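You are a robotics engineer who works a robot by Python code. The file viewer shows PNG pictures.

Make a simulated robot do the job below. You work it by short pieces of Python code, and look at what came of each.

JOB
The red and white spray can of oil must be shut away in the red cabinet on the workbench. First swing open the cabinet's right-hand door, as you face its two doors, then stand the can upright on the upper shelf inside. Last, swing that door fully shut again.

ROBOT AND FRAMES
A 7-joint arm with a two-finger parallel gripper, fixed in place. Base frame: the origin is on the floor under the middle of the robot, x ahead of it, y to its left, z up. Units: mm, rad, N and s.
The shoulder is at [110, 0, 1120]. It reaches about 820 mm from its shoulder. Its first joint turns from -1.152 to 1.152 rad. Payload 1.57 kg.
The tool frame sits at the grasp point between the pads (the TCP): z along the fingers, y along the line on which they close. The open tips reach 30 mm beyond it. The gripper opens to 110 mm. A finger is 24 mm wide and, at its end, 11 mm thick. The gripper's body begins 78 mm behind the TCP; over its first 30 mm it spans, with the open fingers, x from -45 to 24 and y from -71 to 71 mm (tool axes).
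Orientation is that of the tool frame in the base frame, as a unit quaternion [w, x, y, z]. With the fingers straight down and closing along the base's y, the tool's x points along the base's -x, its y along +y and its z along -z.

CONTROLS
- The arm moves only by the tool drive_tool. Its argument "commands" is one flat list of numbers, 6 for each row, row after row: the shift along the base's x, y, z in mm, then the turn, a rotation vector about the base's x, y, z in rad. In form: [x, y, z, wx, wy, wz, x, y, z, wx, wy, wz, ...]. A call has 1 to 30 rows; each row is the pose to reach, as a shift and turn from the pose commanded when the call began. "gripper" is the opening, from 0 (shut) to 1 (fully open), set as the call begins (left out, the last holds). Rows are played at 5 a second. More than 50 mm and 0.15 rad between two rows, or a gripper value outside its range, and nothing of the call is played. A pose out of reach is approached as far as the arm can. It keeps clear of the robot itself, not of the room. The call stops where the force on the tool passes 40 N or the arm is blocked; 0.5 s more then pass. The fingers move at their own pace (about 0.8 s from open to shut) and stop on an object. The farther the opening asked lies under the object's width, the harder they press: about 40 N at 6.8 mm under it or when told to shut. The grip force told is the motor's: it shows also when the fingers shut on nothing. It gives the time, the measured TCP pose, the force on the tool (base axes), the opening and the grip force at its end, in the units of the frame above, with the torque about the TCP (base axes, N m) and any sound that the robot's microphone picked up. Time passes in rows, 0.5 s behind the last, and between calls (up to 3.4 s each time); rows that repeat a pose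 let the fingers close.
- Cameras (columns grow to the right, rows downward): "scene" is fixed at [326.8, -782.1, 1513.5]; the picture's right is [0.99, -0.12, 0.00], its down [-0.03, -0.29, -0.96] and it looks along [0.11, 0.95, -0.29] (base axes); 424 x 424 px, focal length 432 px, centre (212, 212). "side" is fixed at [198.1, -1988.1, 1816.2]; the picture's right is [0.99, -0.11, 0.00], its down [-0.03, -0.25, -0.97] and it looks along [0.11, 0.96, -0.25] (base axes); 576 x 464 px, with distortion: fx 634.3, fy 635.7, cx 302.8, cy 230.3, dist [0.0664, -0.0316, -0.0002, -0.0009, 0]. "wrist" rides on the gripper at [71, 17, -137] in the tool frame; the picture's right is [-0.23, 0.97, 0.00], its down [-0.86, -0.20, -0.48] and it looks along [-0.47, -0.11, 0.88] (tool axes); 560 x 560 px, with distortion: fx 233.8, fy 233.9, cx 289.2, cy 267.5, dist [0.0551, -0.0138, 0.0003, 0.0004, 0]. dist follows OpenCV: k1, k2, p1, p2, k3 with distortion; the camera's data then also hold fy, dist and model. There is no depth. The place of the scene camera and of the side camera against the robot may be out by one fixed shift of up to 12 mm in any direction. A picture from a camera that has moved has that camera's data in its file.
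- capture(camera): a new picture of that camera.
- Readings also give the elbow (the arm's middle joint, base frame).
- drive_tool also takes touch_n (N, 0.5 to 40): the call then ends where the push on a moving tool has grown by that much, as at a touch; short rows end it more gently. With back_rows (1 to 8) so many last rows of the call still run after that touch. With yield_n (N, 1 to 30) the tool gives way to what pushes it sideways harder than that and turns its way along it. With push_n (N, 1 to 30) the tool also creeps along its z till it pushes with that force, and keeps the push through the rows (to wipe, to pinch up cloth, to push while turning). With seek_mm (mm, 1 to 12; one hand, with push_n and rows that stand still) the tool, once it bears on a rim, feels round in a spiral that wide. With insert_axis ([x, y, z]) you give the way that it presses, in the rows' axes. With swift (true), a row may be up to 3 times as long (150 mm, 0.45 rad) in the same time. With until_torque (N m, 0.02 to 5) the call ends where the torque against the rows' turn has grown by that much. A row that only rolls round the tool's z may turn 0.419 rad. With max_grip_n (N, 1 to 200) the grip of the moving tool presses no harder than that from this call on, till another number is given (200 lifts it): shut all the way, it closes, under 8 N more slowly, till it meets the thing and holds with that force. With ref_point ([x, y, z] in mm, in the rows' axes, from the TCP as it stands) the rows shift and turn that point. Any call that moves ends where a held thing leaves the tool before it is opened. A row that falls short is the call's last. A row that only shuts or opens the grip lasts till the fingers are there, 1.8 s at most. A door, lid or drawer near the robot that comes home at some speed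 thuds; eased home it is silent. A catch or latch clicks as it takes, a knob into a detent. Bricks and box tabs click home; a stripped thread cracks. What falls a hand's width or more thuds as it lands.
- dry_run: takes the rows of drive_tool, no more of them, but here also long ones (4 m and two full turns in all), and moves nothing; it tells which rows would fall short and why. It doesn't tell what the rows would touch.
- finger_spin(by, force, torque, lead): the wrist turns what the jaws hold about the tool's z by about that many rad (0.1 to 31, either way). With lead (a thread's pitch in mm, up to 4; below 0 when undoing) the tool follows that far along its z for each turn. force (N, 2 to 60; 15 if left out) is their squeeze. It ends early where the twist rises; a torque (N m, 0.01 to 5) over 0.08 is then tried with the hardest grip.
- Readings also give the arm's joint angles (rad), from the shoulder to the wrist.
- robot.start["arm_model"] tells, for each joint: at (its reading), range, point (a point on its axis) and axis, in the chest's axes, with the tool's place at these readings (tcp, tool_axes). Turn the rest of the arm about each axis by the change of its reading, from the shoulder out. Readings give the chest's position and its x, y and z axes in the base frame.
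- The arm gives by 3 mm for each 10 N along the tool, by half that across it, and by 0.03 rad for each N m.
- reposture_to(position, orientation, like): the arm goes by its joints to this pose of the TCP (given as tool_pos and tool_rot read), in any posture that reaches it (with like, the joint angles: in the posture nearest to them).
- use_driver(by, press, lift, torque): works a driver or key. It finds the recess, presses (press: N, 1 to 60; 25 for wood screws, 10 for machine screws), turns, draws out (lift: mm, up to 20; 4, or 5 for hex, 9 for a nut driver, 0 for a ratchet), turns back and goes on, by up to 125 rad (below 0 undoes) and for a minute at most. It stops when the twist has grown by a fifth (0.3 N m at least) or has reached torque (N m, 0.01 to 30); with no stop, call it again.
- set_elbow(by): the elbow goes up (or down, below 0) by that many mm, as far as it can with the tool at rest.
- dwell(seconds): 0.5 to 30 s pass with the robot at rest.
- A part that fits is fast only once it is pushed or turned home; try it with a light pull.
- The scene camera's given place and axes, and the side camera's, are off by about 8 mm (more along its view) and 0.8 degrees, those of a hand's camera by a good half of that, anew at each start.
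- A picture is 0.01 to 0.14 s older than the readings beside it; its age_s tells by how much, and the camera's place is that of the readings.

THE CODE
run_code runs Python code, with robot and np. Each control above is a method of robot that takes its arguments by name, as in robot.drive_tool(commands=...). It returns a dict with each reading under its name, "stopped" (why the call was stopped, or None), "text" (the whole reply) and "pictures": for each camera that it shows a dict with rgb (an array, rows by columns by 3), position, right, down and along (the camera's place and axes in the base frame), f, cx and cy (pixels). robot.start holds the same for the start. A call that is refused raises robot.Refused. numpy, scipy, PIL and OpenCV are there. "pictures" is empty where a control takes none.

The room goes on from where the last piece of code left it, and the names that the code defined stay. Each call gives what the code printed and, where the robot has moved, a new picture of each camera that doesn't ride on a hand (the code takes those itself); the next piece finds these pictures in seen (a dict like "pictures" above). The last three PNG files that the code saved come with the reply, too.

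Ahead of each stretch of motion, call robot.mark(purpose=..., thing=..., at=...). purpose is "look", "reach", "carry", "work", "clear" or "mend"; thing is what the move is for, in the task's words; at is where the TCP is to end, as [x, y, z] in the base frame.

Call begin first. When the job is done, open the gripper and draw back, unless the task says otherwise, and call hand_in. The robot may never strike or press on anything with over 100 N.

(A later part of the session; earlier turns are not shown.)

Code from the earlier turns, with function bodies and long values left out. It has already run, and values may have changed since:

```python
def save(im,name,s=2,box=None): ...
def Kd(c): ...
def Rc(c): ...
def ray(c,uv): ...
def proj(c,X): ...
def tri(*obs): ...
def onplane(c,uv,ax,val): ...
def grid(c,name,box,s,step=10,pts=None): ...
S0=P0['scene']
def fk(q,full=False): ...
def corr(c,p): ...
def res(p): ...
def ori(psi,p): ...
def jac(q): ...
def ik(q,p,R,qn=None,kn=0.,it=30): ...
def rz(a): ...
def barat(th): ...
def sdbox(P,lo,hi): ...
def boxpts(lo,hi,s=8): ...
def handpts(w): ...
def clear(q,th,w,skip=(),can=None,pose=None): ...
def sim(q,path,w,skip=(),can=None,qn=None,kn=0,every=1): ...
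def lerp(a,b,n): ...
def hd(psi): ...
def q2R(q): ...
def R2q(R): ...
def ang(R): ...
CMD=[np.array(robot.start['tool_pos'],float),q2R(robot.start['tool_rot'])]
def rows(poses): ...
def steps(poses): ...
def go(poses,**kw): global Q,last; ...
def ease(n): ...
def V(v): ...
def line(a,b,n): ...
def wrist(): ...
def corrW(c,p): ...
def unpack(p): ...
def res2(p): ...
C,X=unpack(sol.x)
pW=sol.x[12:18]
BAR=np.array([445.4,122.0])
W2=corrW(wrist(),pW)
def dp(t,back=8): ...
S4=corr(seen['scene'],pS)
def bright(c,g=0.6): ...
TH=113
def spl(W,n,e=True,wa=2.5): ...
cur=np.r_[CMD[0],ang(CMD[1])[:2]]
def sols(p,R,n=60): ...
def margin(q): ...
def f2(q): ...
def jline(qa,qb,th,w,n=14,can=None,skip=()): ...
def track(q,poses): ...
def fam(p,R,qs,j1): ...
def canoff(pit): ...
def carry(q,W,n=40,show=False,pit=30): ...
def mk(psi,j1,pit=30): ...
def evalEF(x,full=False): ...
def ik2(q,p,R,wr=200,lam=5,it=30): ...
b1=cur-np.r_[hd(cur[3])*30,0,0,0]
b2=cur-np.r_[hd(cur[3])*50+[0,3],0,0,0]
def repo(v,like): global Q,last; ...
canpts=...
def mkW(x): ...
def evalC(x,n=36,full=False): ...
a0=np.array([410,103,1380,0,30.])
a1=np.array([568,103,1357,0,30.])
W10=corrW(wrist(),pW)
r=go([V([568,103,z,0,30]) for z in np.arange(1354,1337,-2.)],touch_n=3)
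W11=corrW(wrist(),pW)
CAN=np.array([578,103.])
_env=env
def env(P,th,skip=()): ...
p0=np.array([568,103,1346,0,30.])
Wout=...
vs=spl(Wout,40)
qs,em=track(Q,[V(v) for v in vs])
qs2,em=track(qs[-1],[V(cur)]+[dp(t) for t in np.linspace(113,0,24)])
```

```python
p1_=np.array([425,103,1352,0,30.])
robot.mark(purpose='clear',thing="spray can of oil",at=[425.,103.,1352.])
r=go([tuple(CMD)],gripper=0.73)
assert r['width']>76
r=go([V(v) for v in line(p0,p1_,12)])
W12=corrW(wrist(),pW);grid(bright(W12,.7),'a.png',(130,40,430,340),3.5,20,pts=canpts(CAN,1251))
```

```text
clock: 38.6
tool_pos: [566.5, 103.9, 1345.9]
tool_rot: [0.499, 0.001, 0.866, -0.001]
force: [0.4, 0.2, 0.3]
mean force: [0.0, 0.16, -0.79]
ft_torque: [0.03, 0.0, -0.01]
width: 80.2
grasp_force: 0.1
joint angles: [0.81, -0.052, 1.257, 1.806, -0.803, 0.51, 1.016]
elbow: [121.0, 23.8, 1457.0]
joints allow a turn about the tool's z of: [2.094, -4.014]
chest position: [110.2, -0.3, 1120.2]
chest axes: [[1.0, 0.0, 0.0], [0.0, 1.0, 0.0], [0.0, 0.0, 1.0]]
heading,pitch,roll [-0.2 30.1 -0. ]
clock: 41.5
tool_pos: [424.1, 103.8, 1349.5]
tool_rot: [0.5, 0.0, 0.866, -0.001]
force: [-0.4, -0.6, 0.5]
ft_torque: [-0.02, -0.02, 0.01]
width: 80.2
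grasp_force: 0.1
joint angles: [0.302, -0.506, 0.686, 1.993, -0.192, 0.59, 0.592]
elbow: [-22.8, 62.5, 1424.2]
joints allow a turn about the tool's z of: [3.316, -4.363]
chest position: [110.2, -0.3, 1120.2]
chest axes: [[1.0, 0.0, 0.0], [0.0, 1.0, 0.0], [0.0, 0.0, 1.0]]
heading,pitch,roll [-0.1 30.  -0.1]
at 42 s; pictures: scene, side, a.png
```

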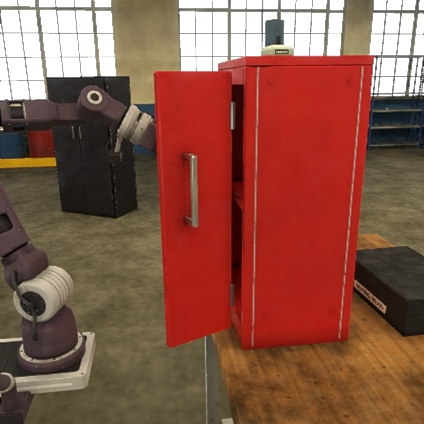

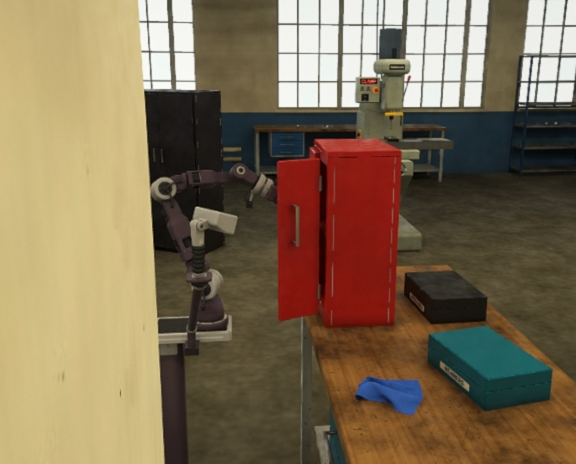

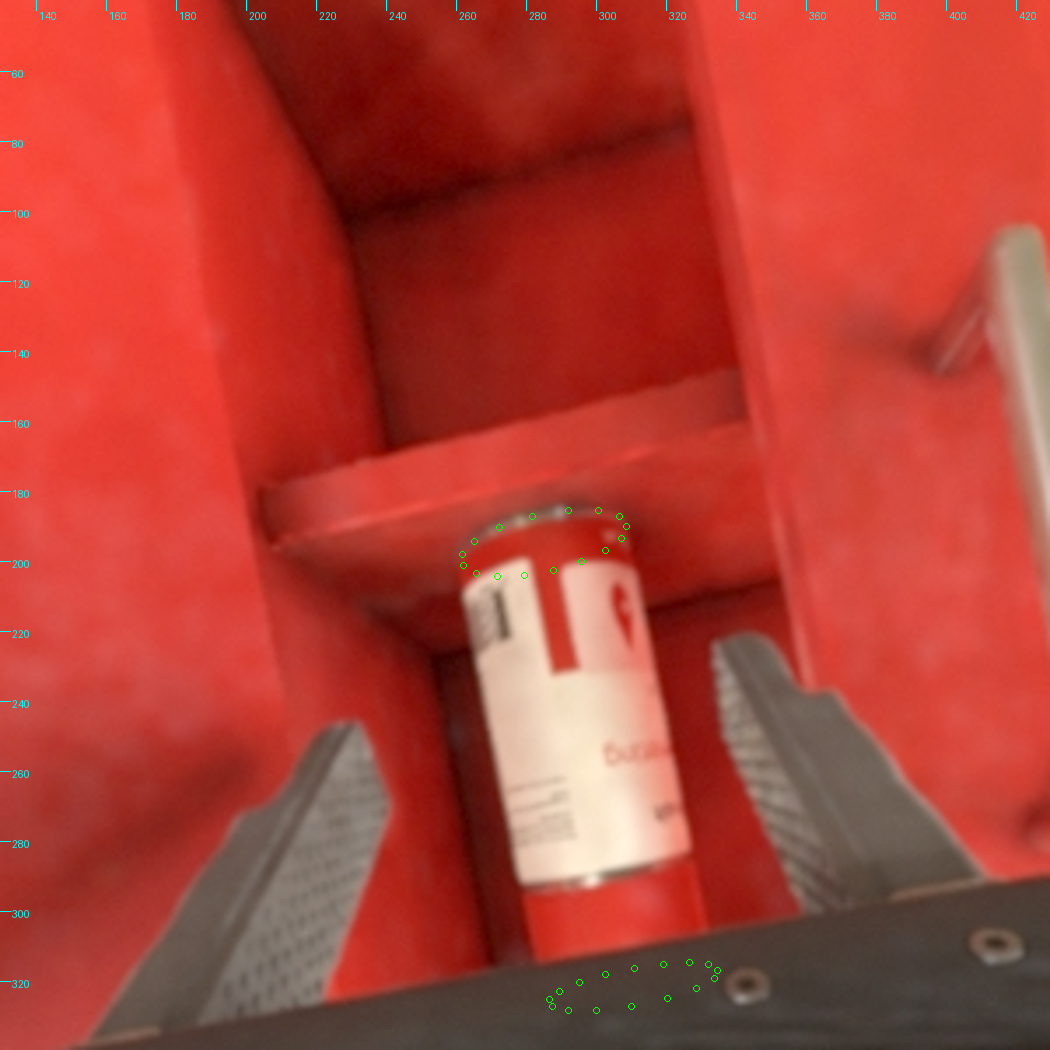

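```python
def edge(im,v):
    row=np.asarray(im['rgb'])[v-3:v+4,140:185].astype(float).mean(0);d=row[:,0]-row[:,1]
    i=np.argmax(d>90);return 140+i-(d[i]-90)/(d[i]-d[i-1])
print([(round(edge(S4,v),2),round(edge(seen['scene'],v),2)) for v in (260,300,330)])
PH=40;hb=barat(113)
def hp(d,psi=PH):return np.r_[hb-hd(psi)*d,1322,psi,35]
Wout=[p1_,[335,88,1348,4,32],[266,12,1340,15,34],[276,-80,1330,28,35],[325,-108,1323,38,35],hp(58),hp(40),hp(24),hp(8)]
vs=spl(Wout,28);qs,em=track(Q,[V(v) for v in vs]);print(em,min(margin(z) for z in qs))
cs=[clear(q,TH,80 if i<6 else 27)[0] for i,q in enumerate(qs)]
for i in range(0,28,2):print(vs[i],f2(qs[i]),cs[i])
print(cs[-3:],f2(qs[-1]));ps=[V(v) for v in vs];print(steps(ps),robot.dry_run(commands=rows(ps))['text'])
```

```text
[(np.float64(162.91), np.float64(162.46)), (np.float64(165.27), np.float64(164.23)), (np.float64(166.77), np.float64(165.88))]
0.08227840308745236 0.020000000000000018
[ 422.   103.  1351.9    0.    30.1] [ 0.29 -0.51  0.67  1.99 -0.19  0.60  0.58] (22, 'fing-doorR')
[ 405.6  102.3 1351.4    0.4   30.4] [ 0.24 -0.55  0.64  2.00 -0.16  0.64  0.57] (28, 'fing-doorR')
[ 376.7   98.6 1350.3    1.5   31. ] [ 0.16 -0.62  0.57  2.02 -0.13  0.70  0.53] (36, 'fing-doorR')
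[ 341.7   90.2 1348.5    3.5   31.8] [ 0.04 -0.70  0.49  2.05 -0.09  0.78  0.47] (67, 'fing-doorR')
[ 308.5   73.5 1346.1    6.5   32.6] [-0.08 -0.79  0.38  2.07 -0.07  0.87  0.39] (66, 'fing-doorR')
[ 278.    42.8 1343.    10.7   33.4] [-0.22 -0.88  0.23  2.08 -0.06  0.97  0.28] (51, 'fing-doorR')
[ 266.     9.1 1339.7   15.4   34. ] [-0.36 -0.94  0.07  2.08 -0.09  1.04  0.16] (36, 'fing-doorR')
[ 268.   -30.1 1335.9   20.3   34.6] [-0.50 -0.98 -0.11  2.05 -0.13  1.09  0.03] (34, 'fing-doorR')
[ 273.1  -68.6 1331.7   25.7   35. ] [-0.64 -1.01 -0.27  1.99 -0.18  1.17 -0.09] (44, 'fing-doorR')
[ 288.9  -94.4 1327.    32.1   35. ] [-0.80 -1.04 -0.41  1.92 -0.23  1.23 -0.20] (43, 'fing-doorR')
[ 325.7 -108.  1323.    38.1   35. ] [-0.97 -1.02 -0.55  1.85 -0.27  1.24 -0.29] (31, 'fing-doorR')
[ 358.5  -88.6 1322.    40.    35. ] [-1.06 -0.96 -0.60  1.86 -0.29  1.16 -0.29] (17, 'fing-handleR')
[ 379.5  -70.6 1322.    40.    35. ] [-1.10 -0.91 -0.63  1.87 -0.29  1.08 -0.28] (5, 'fing-handleR')
[ 390.8  -61.2 1322.    40.    35. ] [-1.10 -0.86 -0.66  1.87 -0.25  1.03 -0.31] (5, 'fing-handleR')
[(5, 'fing-handleR'), (5, 'fing-handleR'), (5, 'fing-doorR')] [-1.10 -0.85 -0.67  1.87 -0.24  1.02 -0.32]
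(np.float64(21.918493906896966), 0.06182202185724539) every row is in reach
at 42 s; pictures: scene, side
```

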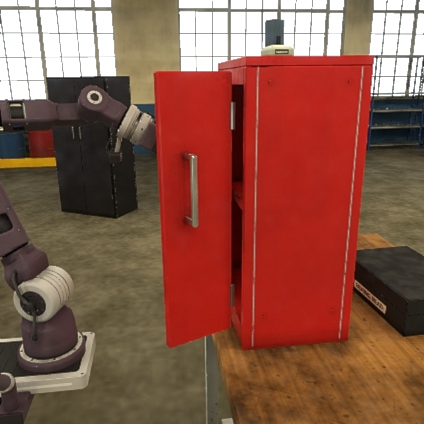

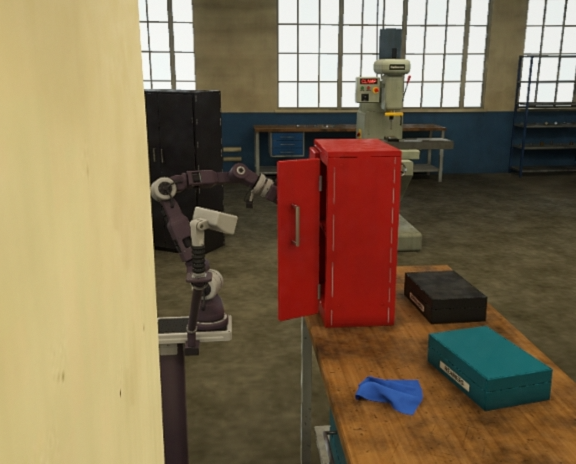

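```python
hb=barat(112)
Wout=[p1_,[335,88,1348,4,32],[266,12,1340,15,34],[276,-80,1330,28,35],[325,-105,1323,38,35],hp(52)]
ps=[V(v) for v in spl(Wout,21)];print(steps(ps))
robot.mark(purpose='reach',thing="cabinet's right-hand door handle",at=[float(v) for v in hp(8)[:3]])
r=go(ps,gripper=0.245)
W13=corrW(wrist(),pW);grid(W13,'a.png',(200,140,400,330),5,10,pts=[[*barat(t),z] for t in (109,112,115) for z in (1262.5,1290,1320)])
```

```text
(np.float64(25.82329633667032), 0.07750266462148662)
clock: 46.1
tool_pos: [359.4, -86.0, 1321.5]
tool_rot: [0.434, -0.301, 0.834, 0.158]
force: [-0.3, -1.2, -0.1]
ft_torque: [-0.01, 0.01, -0.02]
width: 26.9
grasp_force: 0.1
joint angles: [-0.944, -0.86, -0.67, 1.833, -0.12, 1.122, -0.473]
elbow: [-18.8, -204.6, 1353.7]
joints allow a turn about the tool's z of: [4.538, -2.793]
chest position: [110.2, -0.3, 1120.2]
chest axes: [[1.0, 0.0, 0.0], [0.0, 1.0, 0.0], [0.0, 0.0, 1.0]]
heading,pitch,roll [39.8 35.   0.1]
at 46 s; pictures: scene, side, a.png
```

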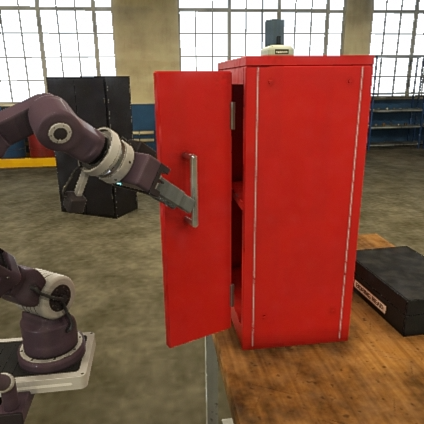

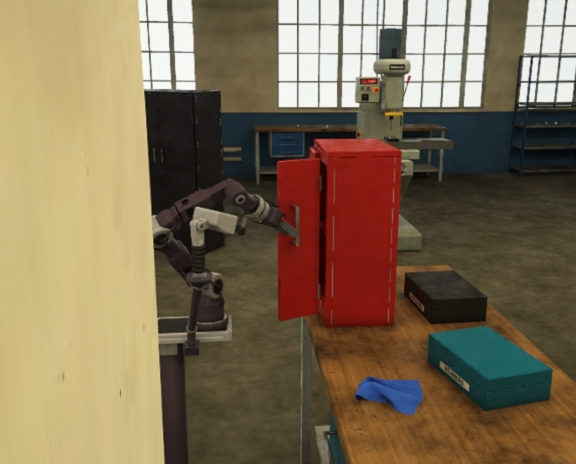

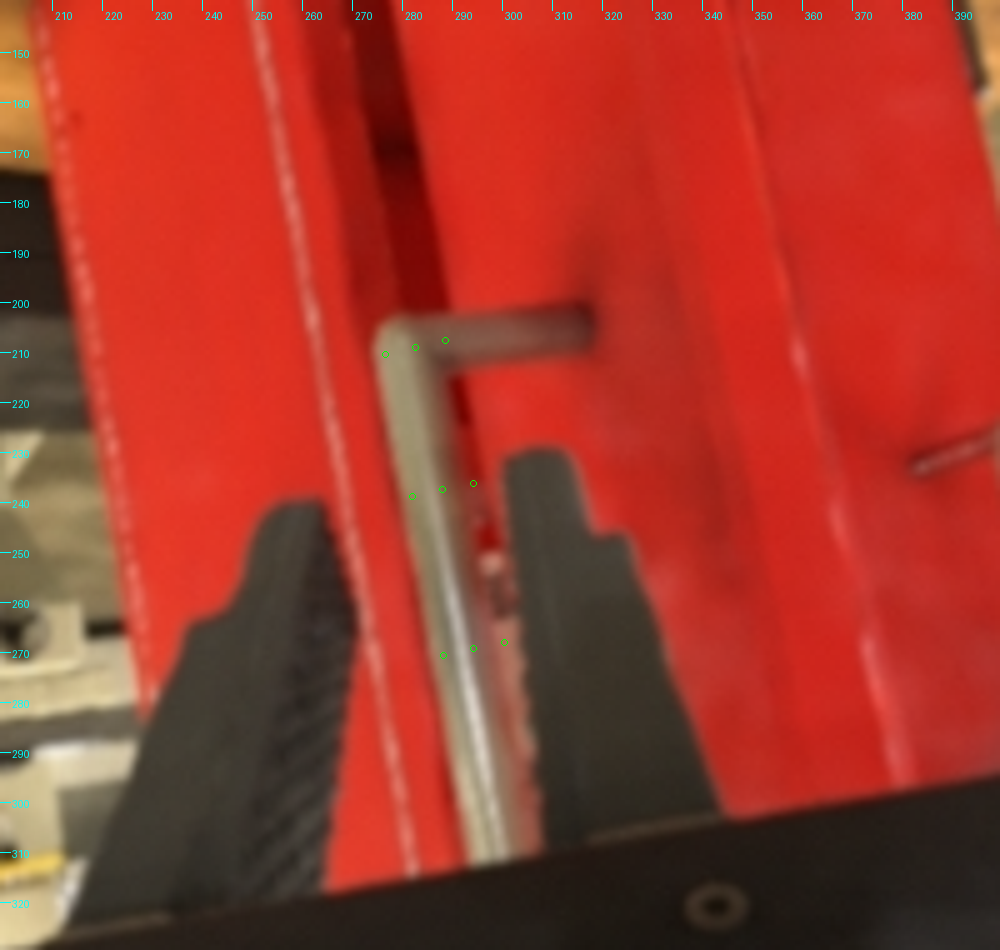

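```python
st=np.r_[CMD[0],PH,35];hb=barat(112.5)
r=go([V(v) for v in line(st,hp(8),5)])
assert not r['stopped'] and np.linalg.norm(r['force'])<4
r=go([tuple(CMD)],gripper=0.0,max_grip_n=20)
assert 9<r['width']<14
def dc(t,back=8):
    psi=10+t*(PH-10)/112.5
    return (np.r_[barat(t)-hd(psi)*back,1322],ori(psi,35))
robot.mark(purpose='work',thing="cabinet's right-hand door",at=[float(v) for v in dc(0)[0]])
ps=[dc(112.5+(6-112.5)*s) for s in ease(23)];print(steps(ps))
r=go(ps)
```

```text
clock: 47.5
tool_pos: [393.4, -59.6, 1319.6]
tool_rot: [0.434, -0.301, 0.834, 0.158]
force: [-0.3, -0.1, -0.2]
ft_torque: [0.01, -0.03, -0.01]
width: 26.9
grasp_force: 0.1
joint angles: [-0.944, -0.712, -0.744, 1.829, 0.003, 1.007, -0.574]
elbow: [6.1, -179.8, 1390.0]
joints allow a turn about the tool's z of: [4.363, -2.618]
chest position: [110.2, -0.3, 1120.2]
chest axes: [[1.0, 0.0, 0.0], [0.0, 1.0, 0.0], [0.0, 0.0, 1.0]]
heading,pitch,roll [39.8 35.   0.1]
clock: 49.1
tool_pos: [393.6, -59.9, 1319.6]
tool_rot: [0.432, -0.305, 0.834, 0.158]
force: [0.3, -1.4, -0.1]
mean force: [-0.06, -0.09, -0.01]
ft_torque: [0.12, 0.08, 0.02]
width: 11.7
grasp_force: 16.4
joint angles: [-0.953, -0.716, -0.749, 1.824, 0.002, 1.012, -0.579]
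elbow: [6.4, -179.4, 1385.8]
joints allow a turn about the tool's z of: [4.363, -2.618]
chest position: [110.2, -0.3, 1120.2]
chest axes: [[1.0, 0.0, 0.0], [0.0, 1.0, 0.0], [0.0, 0.0, 1.0]]
heading,pitch,roll [40.2 35.2  0. ]
(np.float64(14.080525908434192), 0.03382595639726187)
clock: 53.8
tool_pos: [426.1, 116.4, 1320.8]
tool_rot: [0.459, -0.087, 0.883, 0.044]
force: [-1.6, 2.6, -3.6]
ft_torque: [0.05, 0.11, -0.08]
width: 11.7
grasp_force: 20.0
joint angles: [0.103, -0.429, 0.531, 2.019, -0.056, 0.565, 0.326]
elbow: [-7.0, 25.0, 1434.1]
joints allow a turn about the tool's z of: [3.665, -4.189]
chest position: [110.2, -0.2, 1120.2]
chest axes: [[1.0, 0.0, 0.0], [0.0, 1.0, -0.0001], [0.0, 0.0001, 1.0]]
heading,pitch,roll [11.2 35.1 -0.1]
at 54 s; pictures: scene, side
```

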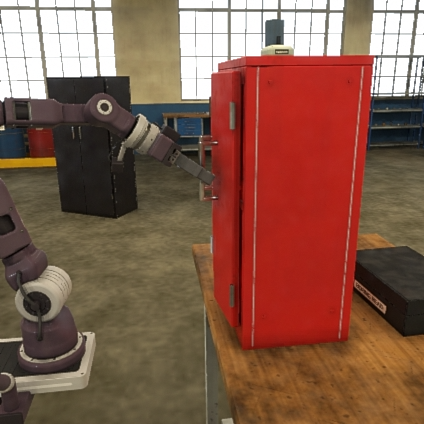

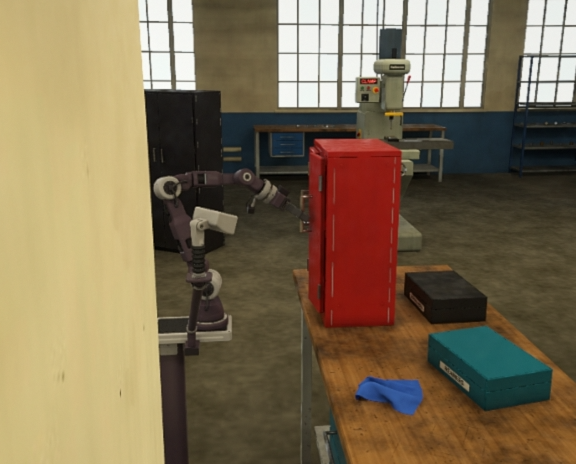

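```python
r=go([dc(t) for t in np.arange(5,-4.1,-1.)],touch_n=7)
W14=corrW(wrist(),pW)
a=np.asarray(W2['rgb'])[100:360,200:460];b=np.asarray(W14['rgb'])[100:360,200:460]
save(np.hstack([a,b]),'a.png',2.5)
```

```text
clock: 55.7
tool_pos: [439.5, 122.2, 1320.0]
tool_rot: [0.46, -0.078, 0.883, 0.041]
force: [7.5, 5.8, -0.6]
ft_torque: [-0.15, 0.03, -0.03]
width: 11.7
grasp_force: 20.3
joint angles: [0.168, -0.398, 0.6, 1.998, -0.093, 0.55, 0.384]
elbow: [5.5, 34.2, 1438.9]
joints allow a turn about the tool's z of: [3.491, -4.189]
chest position: [110.4, -0.1, 1120.2]
chest axes: [[1.0, 0.0, -0.0002], [0.0, 1.0, -0.0002], [0.0002, 0.0002, 1.0]]
heard: click
stopped in row 7: the force on the tool changed by as much as was asked; the commanded pose now lies on the row's line, as far along as the tool got
heading,pitch,roll [10.1 35.   0. ]
at 56 s; pictures: scene, side, a.png
```

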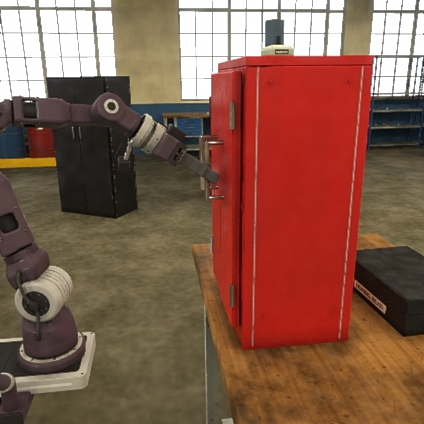

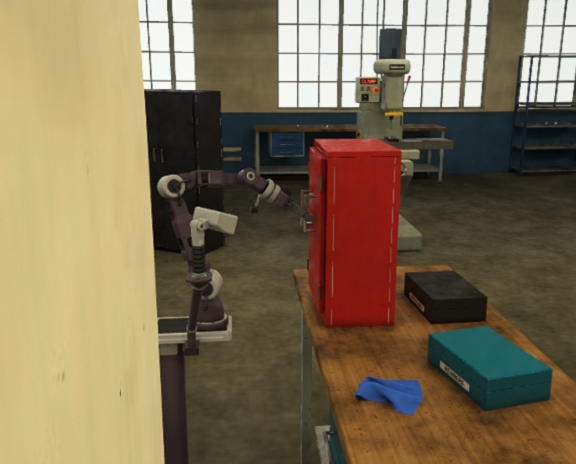

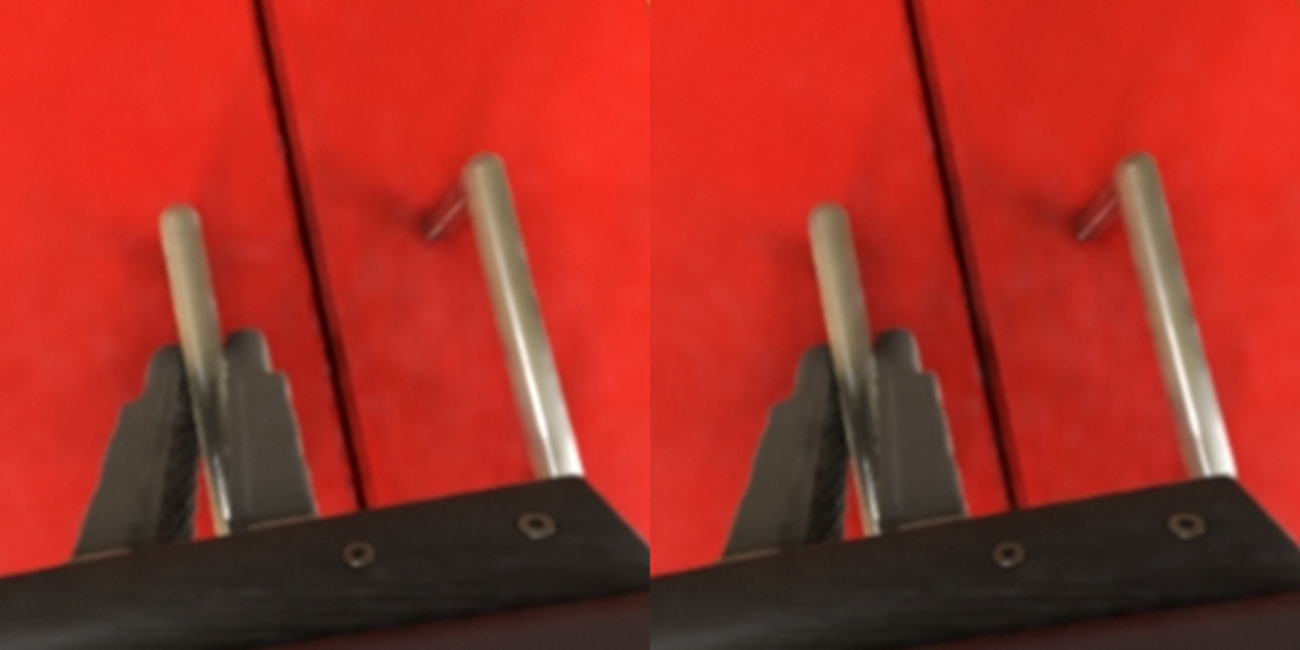

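```python
st=np.r_[CMD[0],10,35];fin=np.r_[BAR-hd(10)*125,1335,10,35]
robot.mark(purpose='clear',thing="cabinet's right-hand door handle",at=[float(v) for v in fin[:3]])
r=go([tuple(CMD)],gripper=0.33)
assert r['width']>28
r=go([V(v) for v in line(st,fin,9)],gripper=1.0)
W15=corrW(wrist(),pW);grid(W15,'a.png',(100,0,460,340),3,20,pts=[X[k] for k in ('Rb','Lb','hRlb','hRlt','hLlb','hLlt','dRb','dLb','cabFRb')])
S9=robot.capture(camera='scene')['pictures']['scene']
save(np.hstack([np.asarray(S0['rgb'])[50:350,190:260],np.asarray(S9['rgb'])[50:350,190:260]]),'b.png',4)
```

```text
clock: 57.3
tool_pos: [440.0, 122.4, 1320.0]
tool_rot: [0.459, -0.077, 0.884, 0.04]
force: [-0.3, -0.1, 0.2]
mean force: [0.29, 0.39, 0.03]
ft_torque: [-0.01, -0.03, 0.02]
width: 37.0
grasp_force: 0.0
joint angles: [0.173, -0.394, 0.606, 1.997, -0.096, 0.55, 0.389]
elbow: [4.0, 35.3, 1437.2]
joints allow a turn about the tool's z of: [3.491, -4.189]
chest position: [110.2, -0.3, 1120.2]
chest axes: [[1.0, 0.0, 0.0], [0.0, 1.0, 0.0], [0.0, 0.0, 1.0]]
heading,pitch,roll [10.  35.1  0. ]
clock: 59.6
tool_pos: [318.6, 97.6, 1334.1]
tool_rot: [0.462, -0.077, 0.883, 0.042]
force: [0.2, -0.3, 0.6]
ft_torque: [-0.01, -0.01, -0.02]
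width: 110.3
grasp_force: 0.1
joint angles: [-0.035, -0.742, 0.424, 2.061, 0.024, 0.836, 0.318]
elbow: [-97.9, 0.7, 1385.1]
joints allow a turn about the tool's z of: [3.665, -4.189]
chest position: [110.2, -0.3, 1120.2]
chest axes: [[1.0, 0.0, 0.0], [0.0, 1.0, 0.0], [0.0, 0.0, 1.0]]
heading,pitch,roll [10.1 34.7  0.2]
at 60 s; pictures: scene, side, a.png, b.png
```

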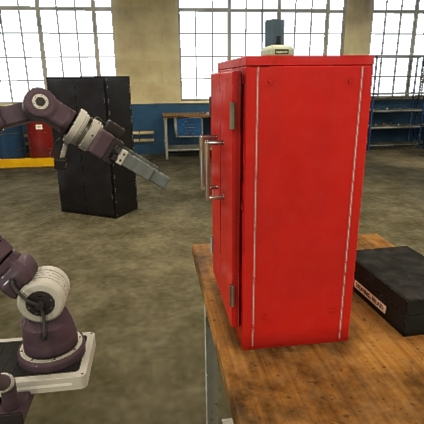

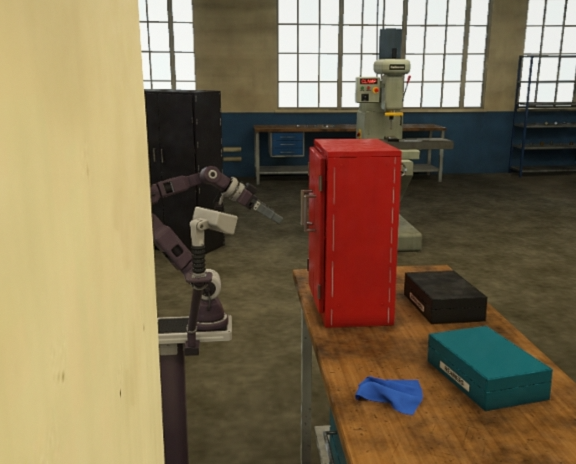

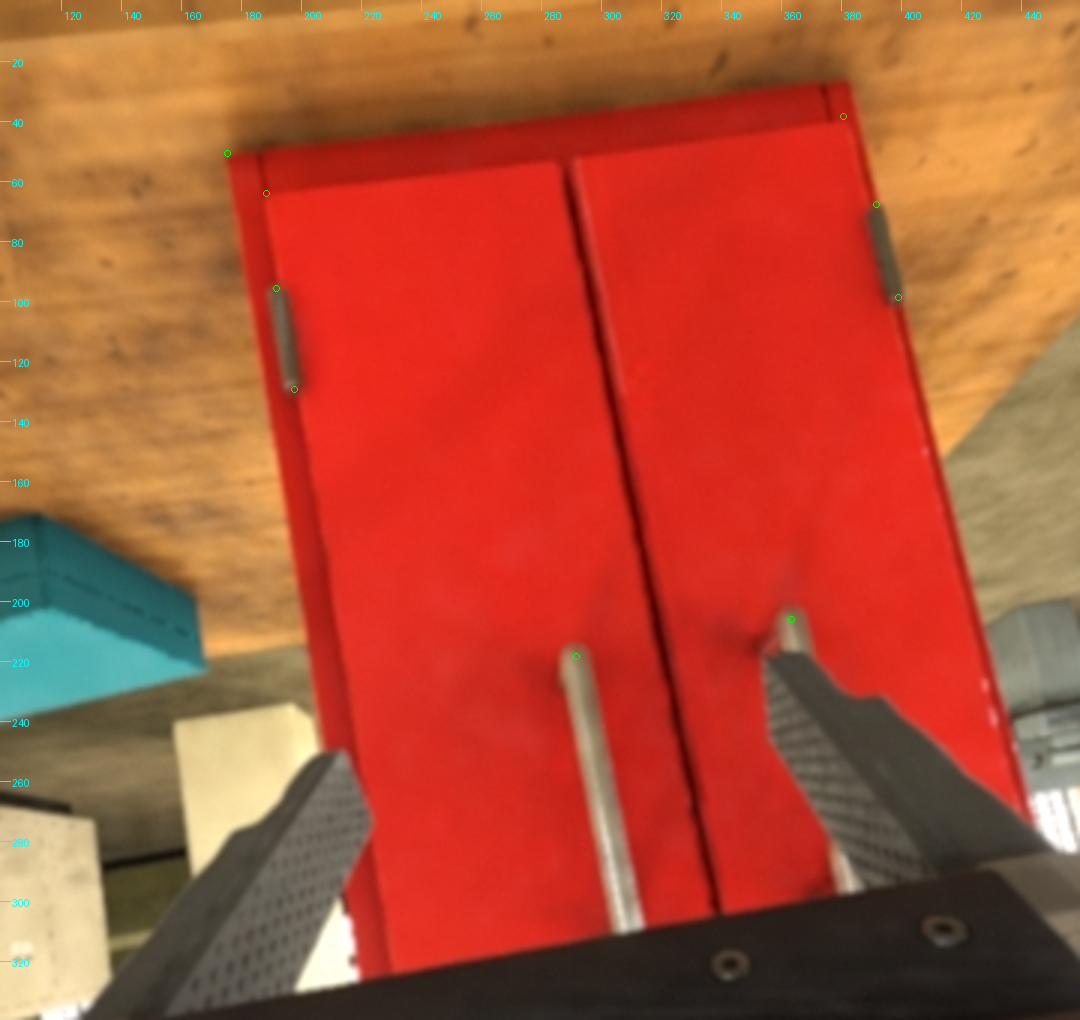

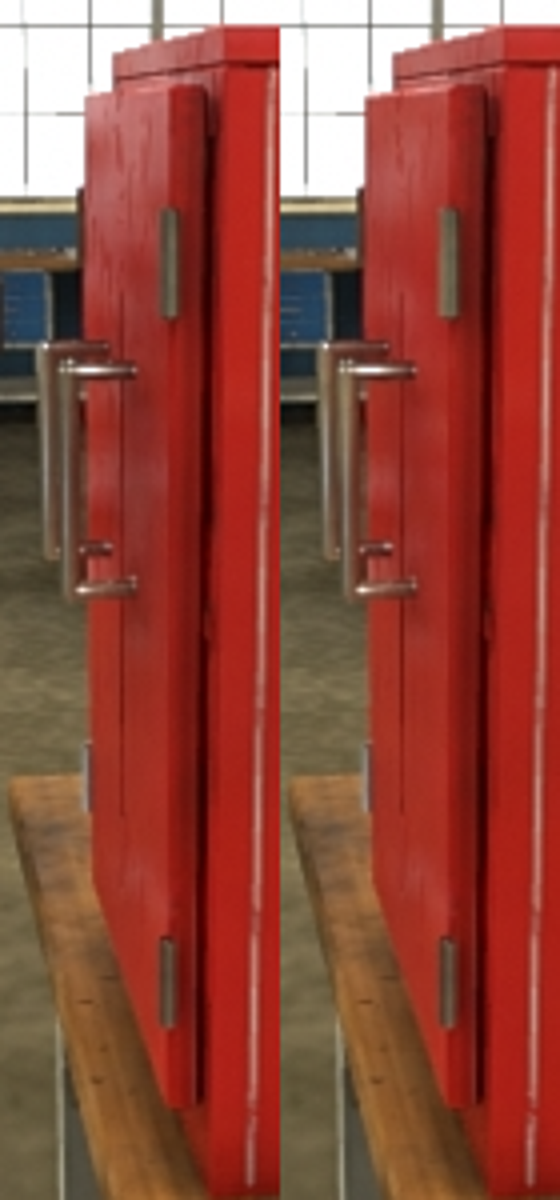

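Request:
hand_in()

```text
Handed in.
```

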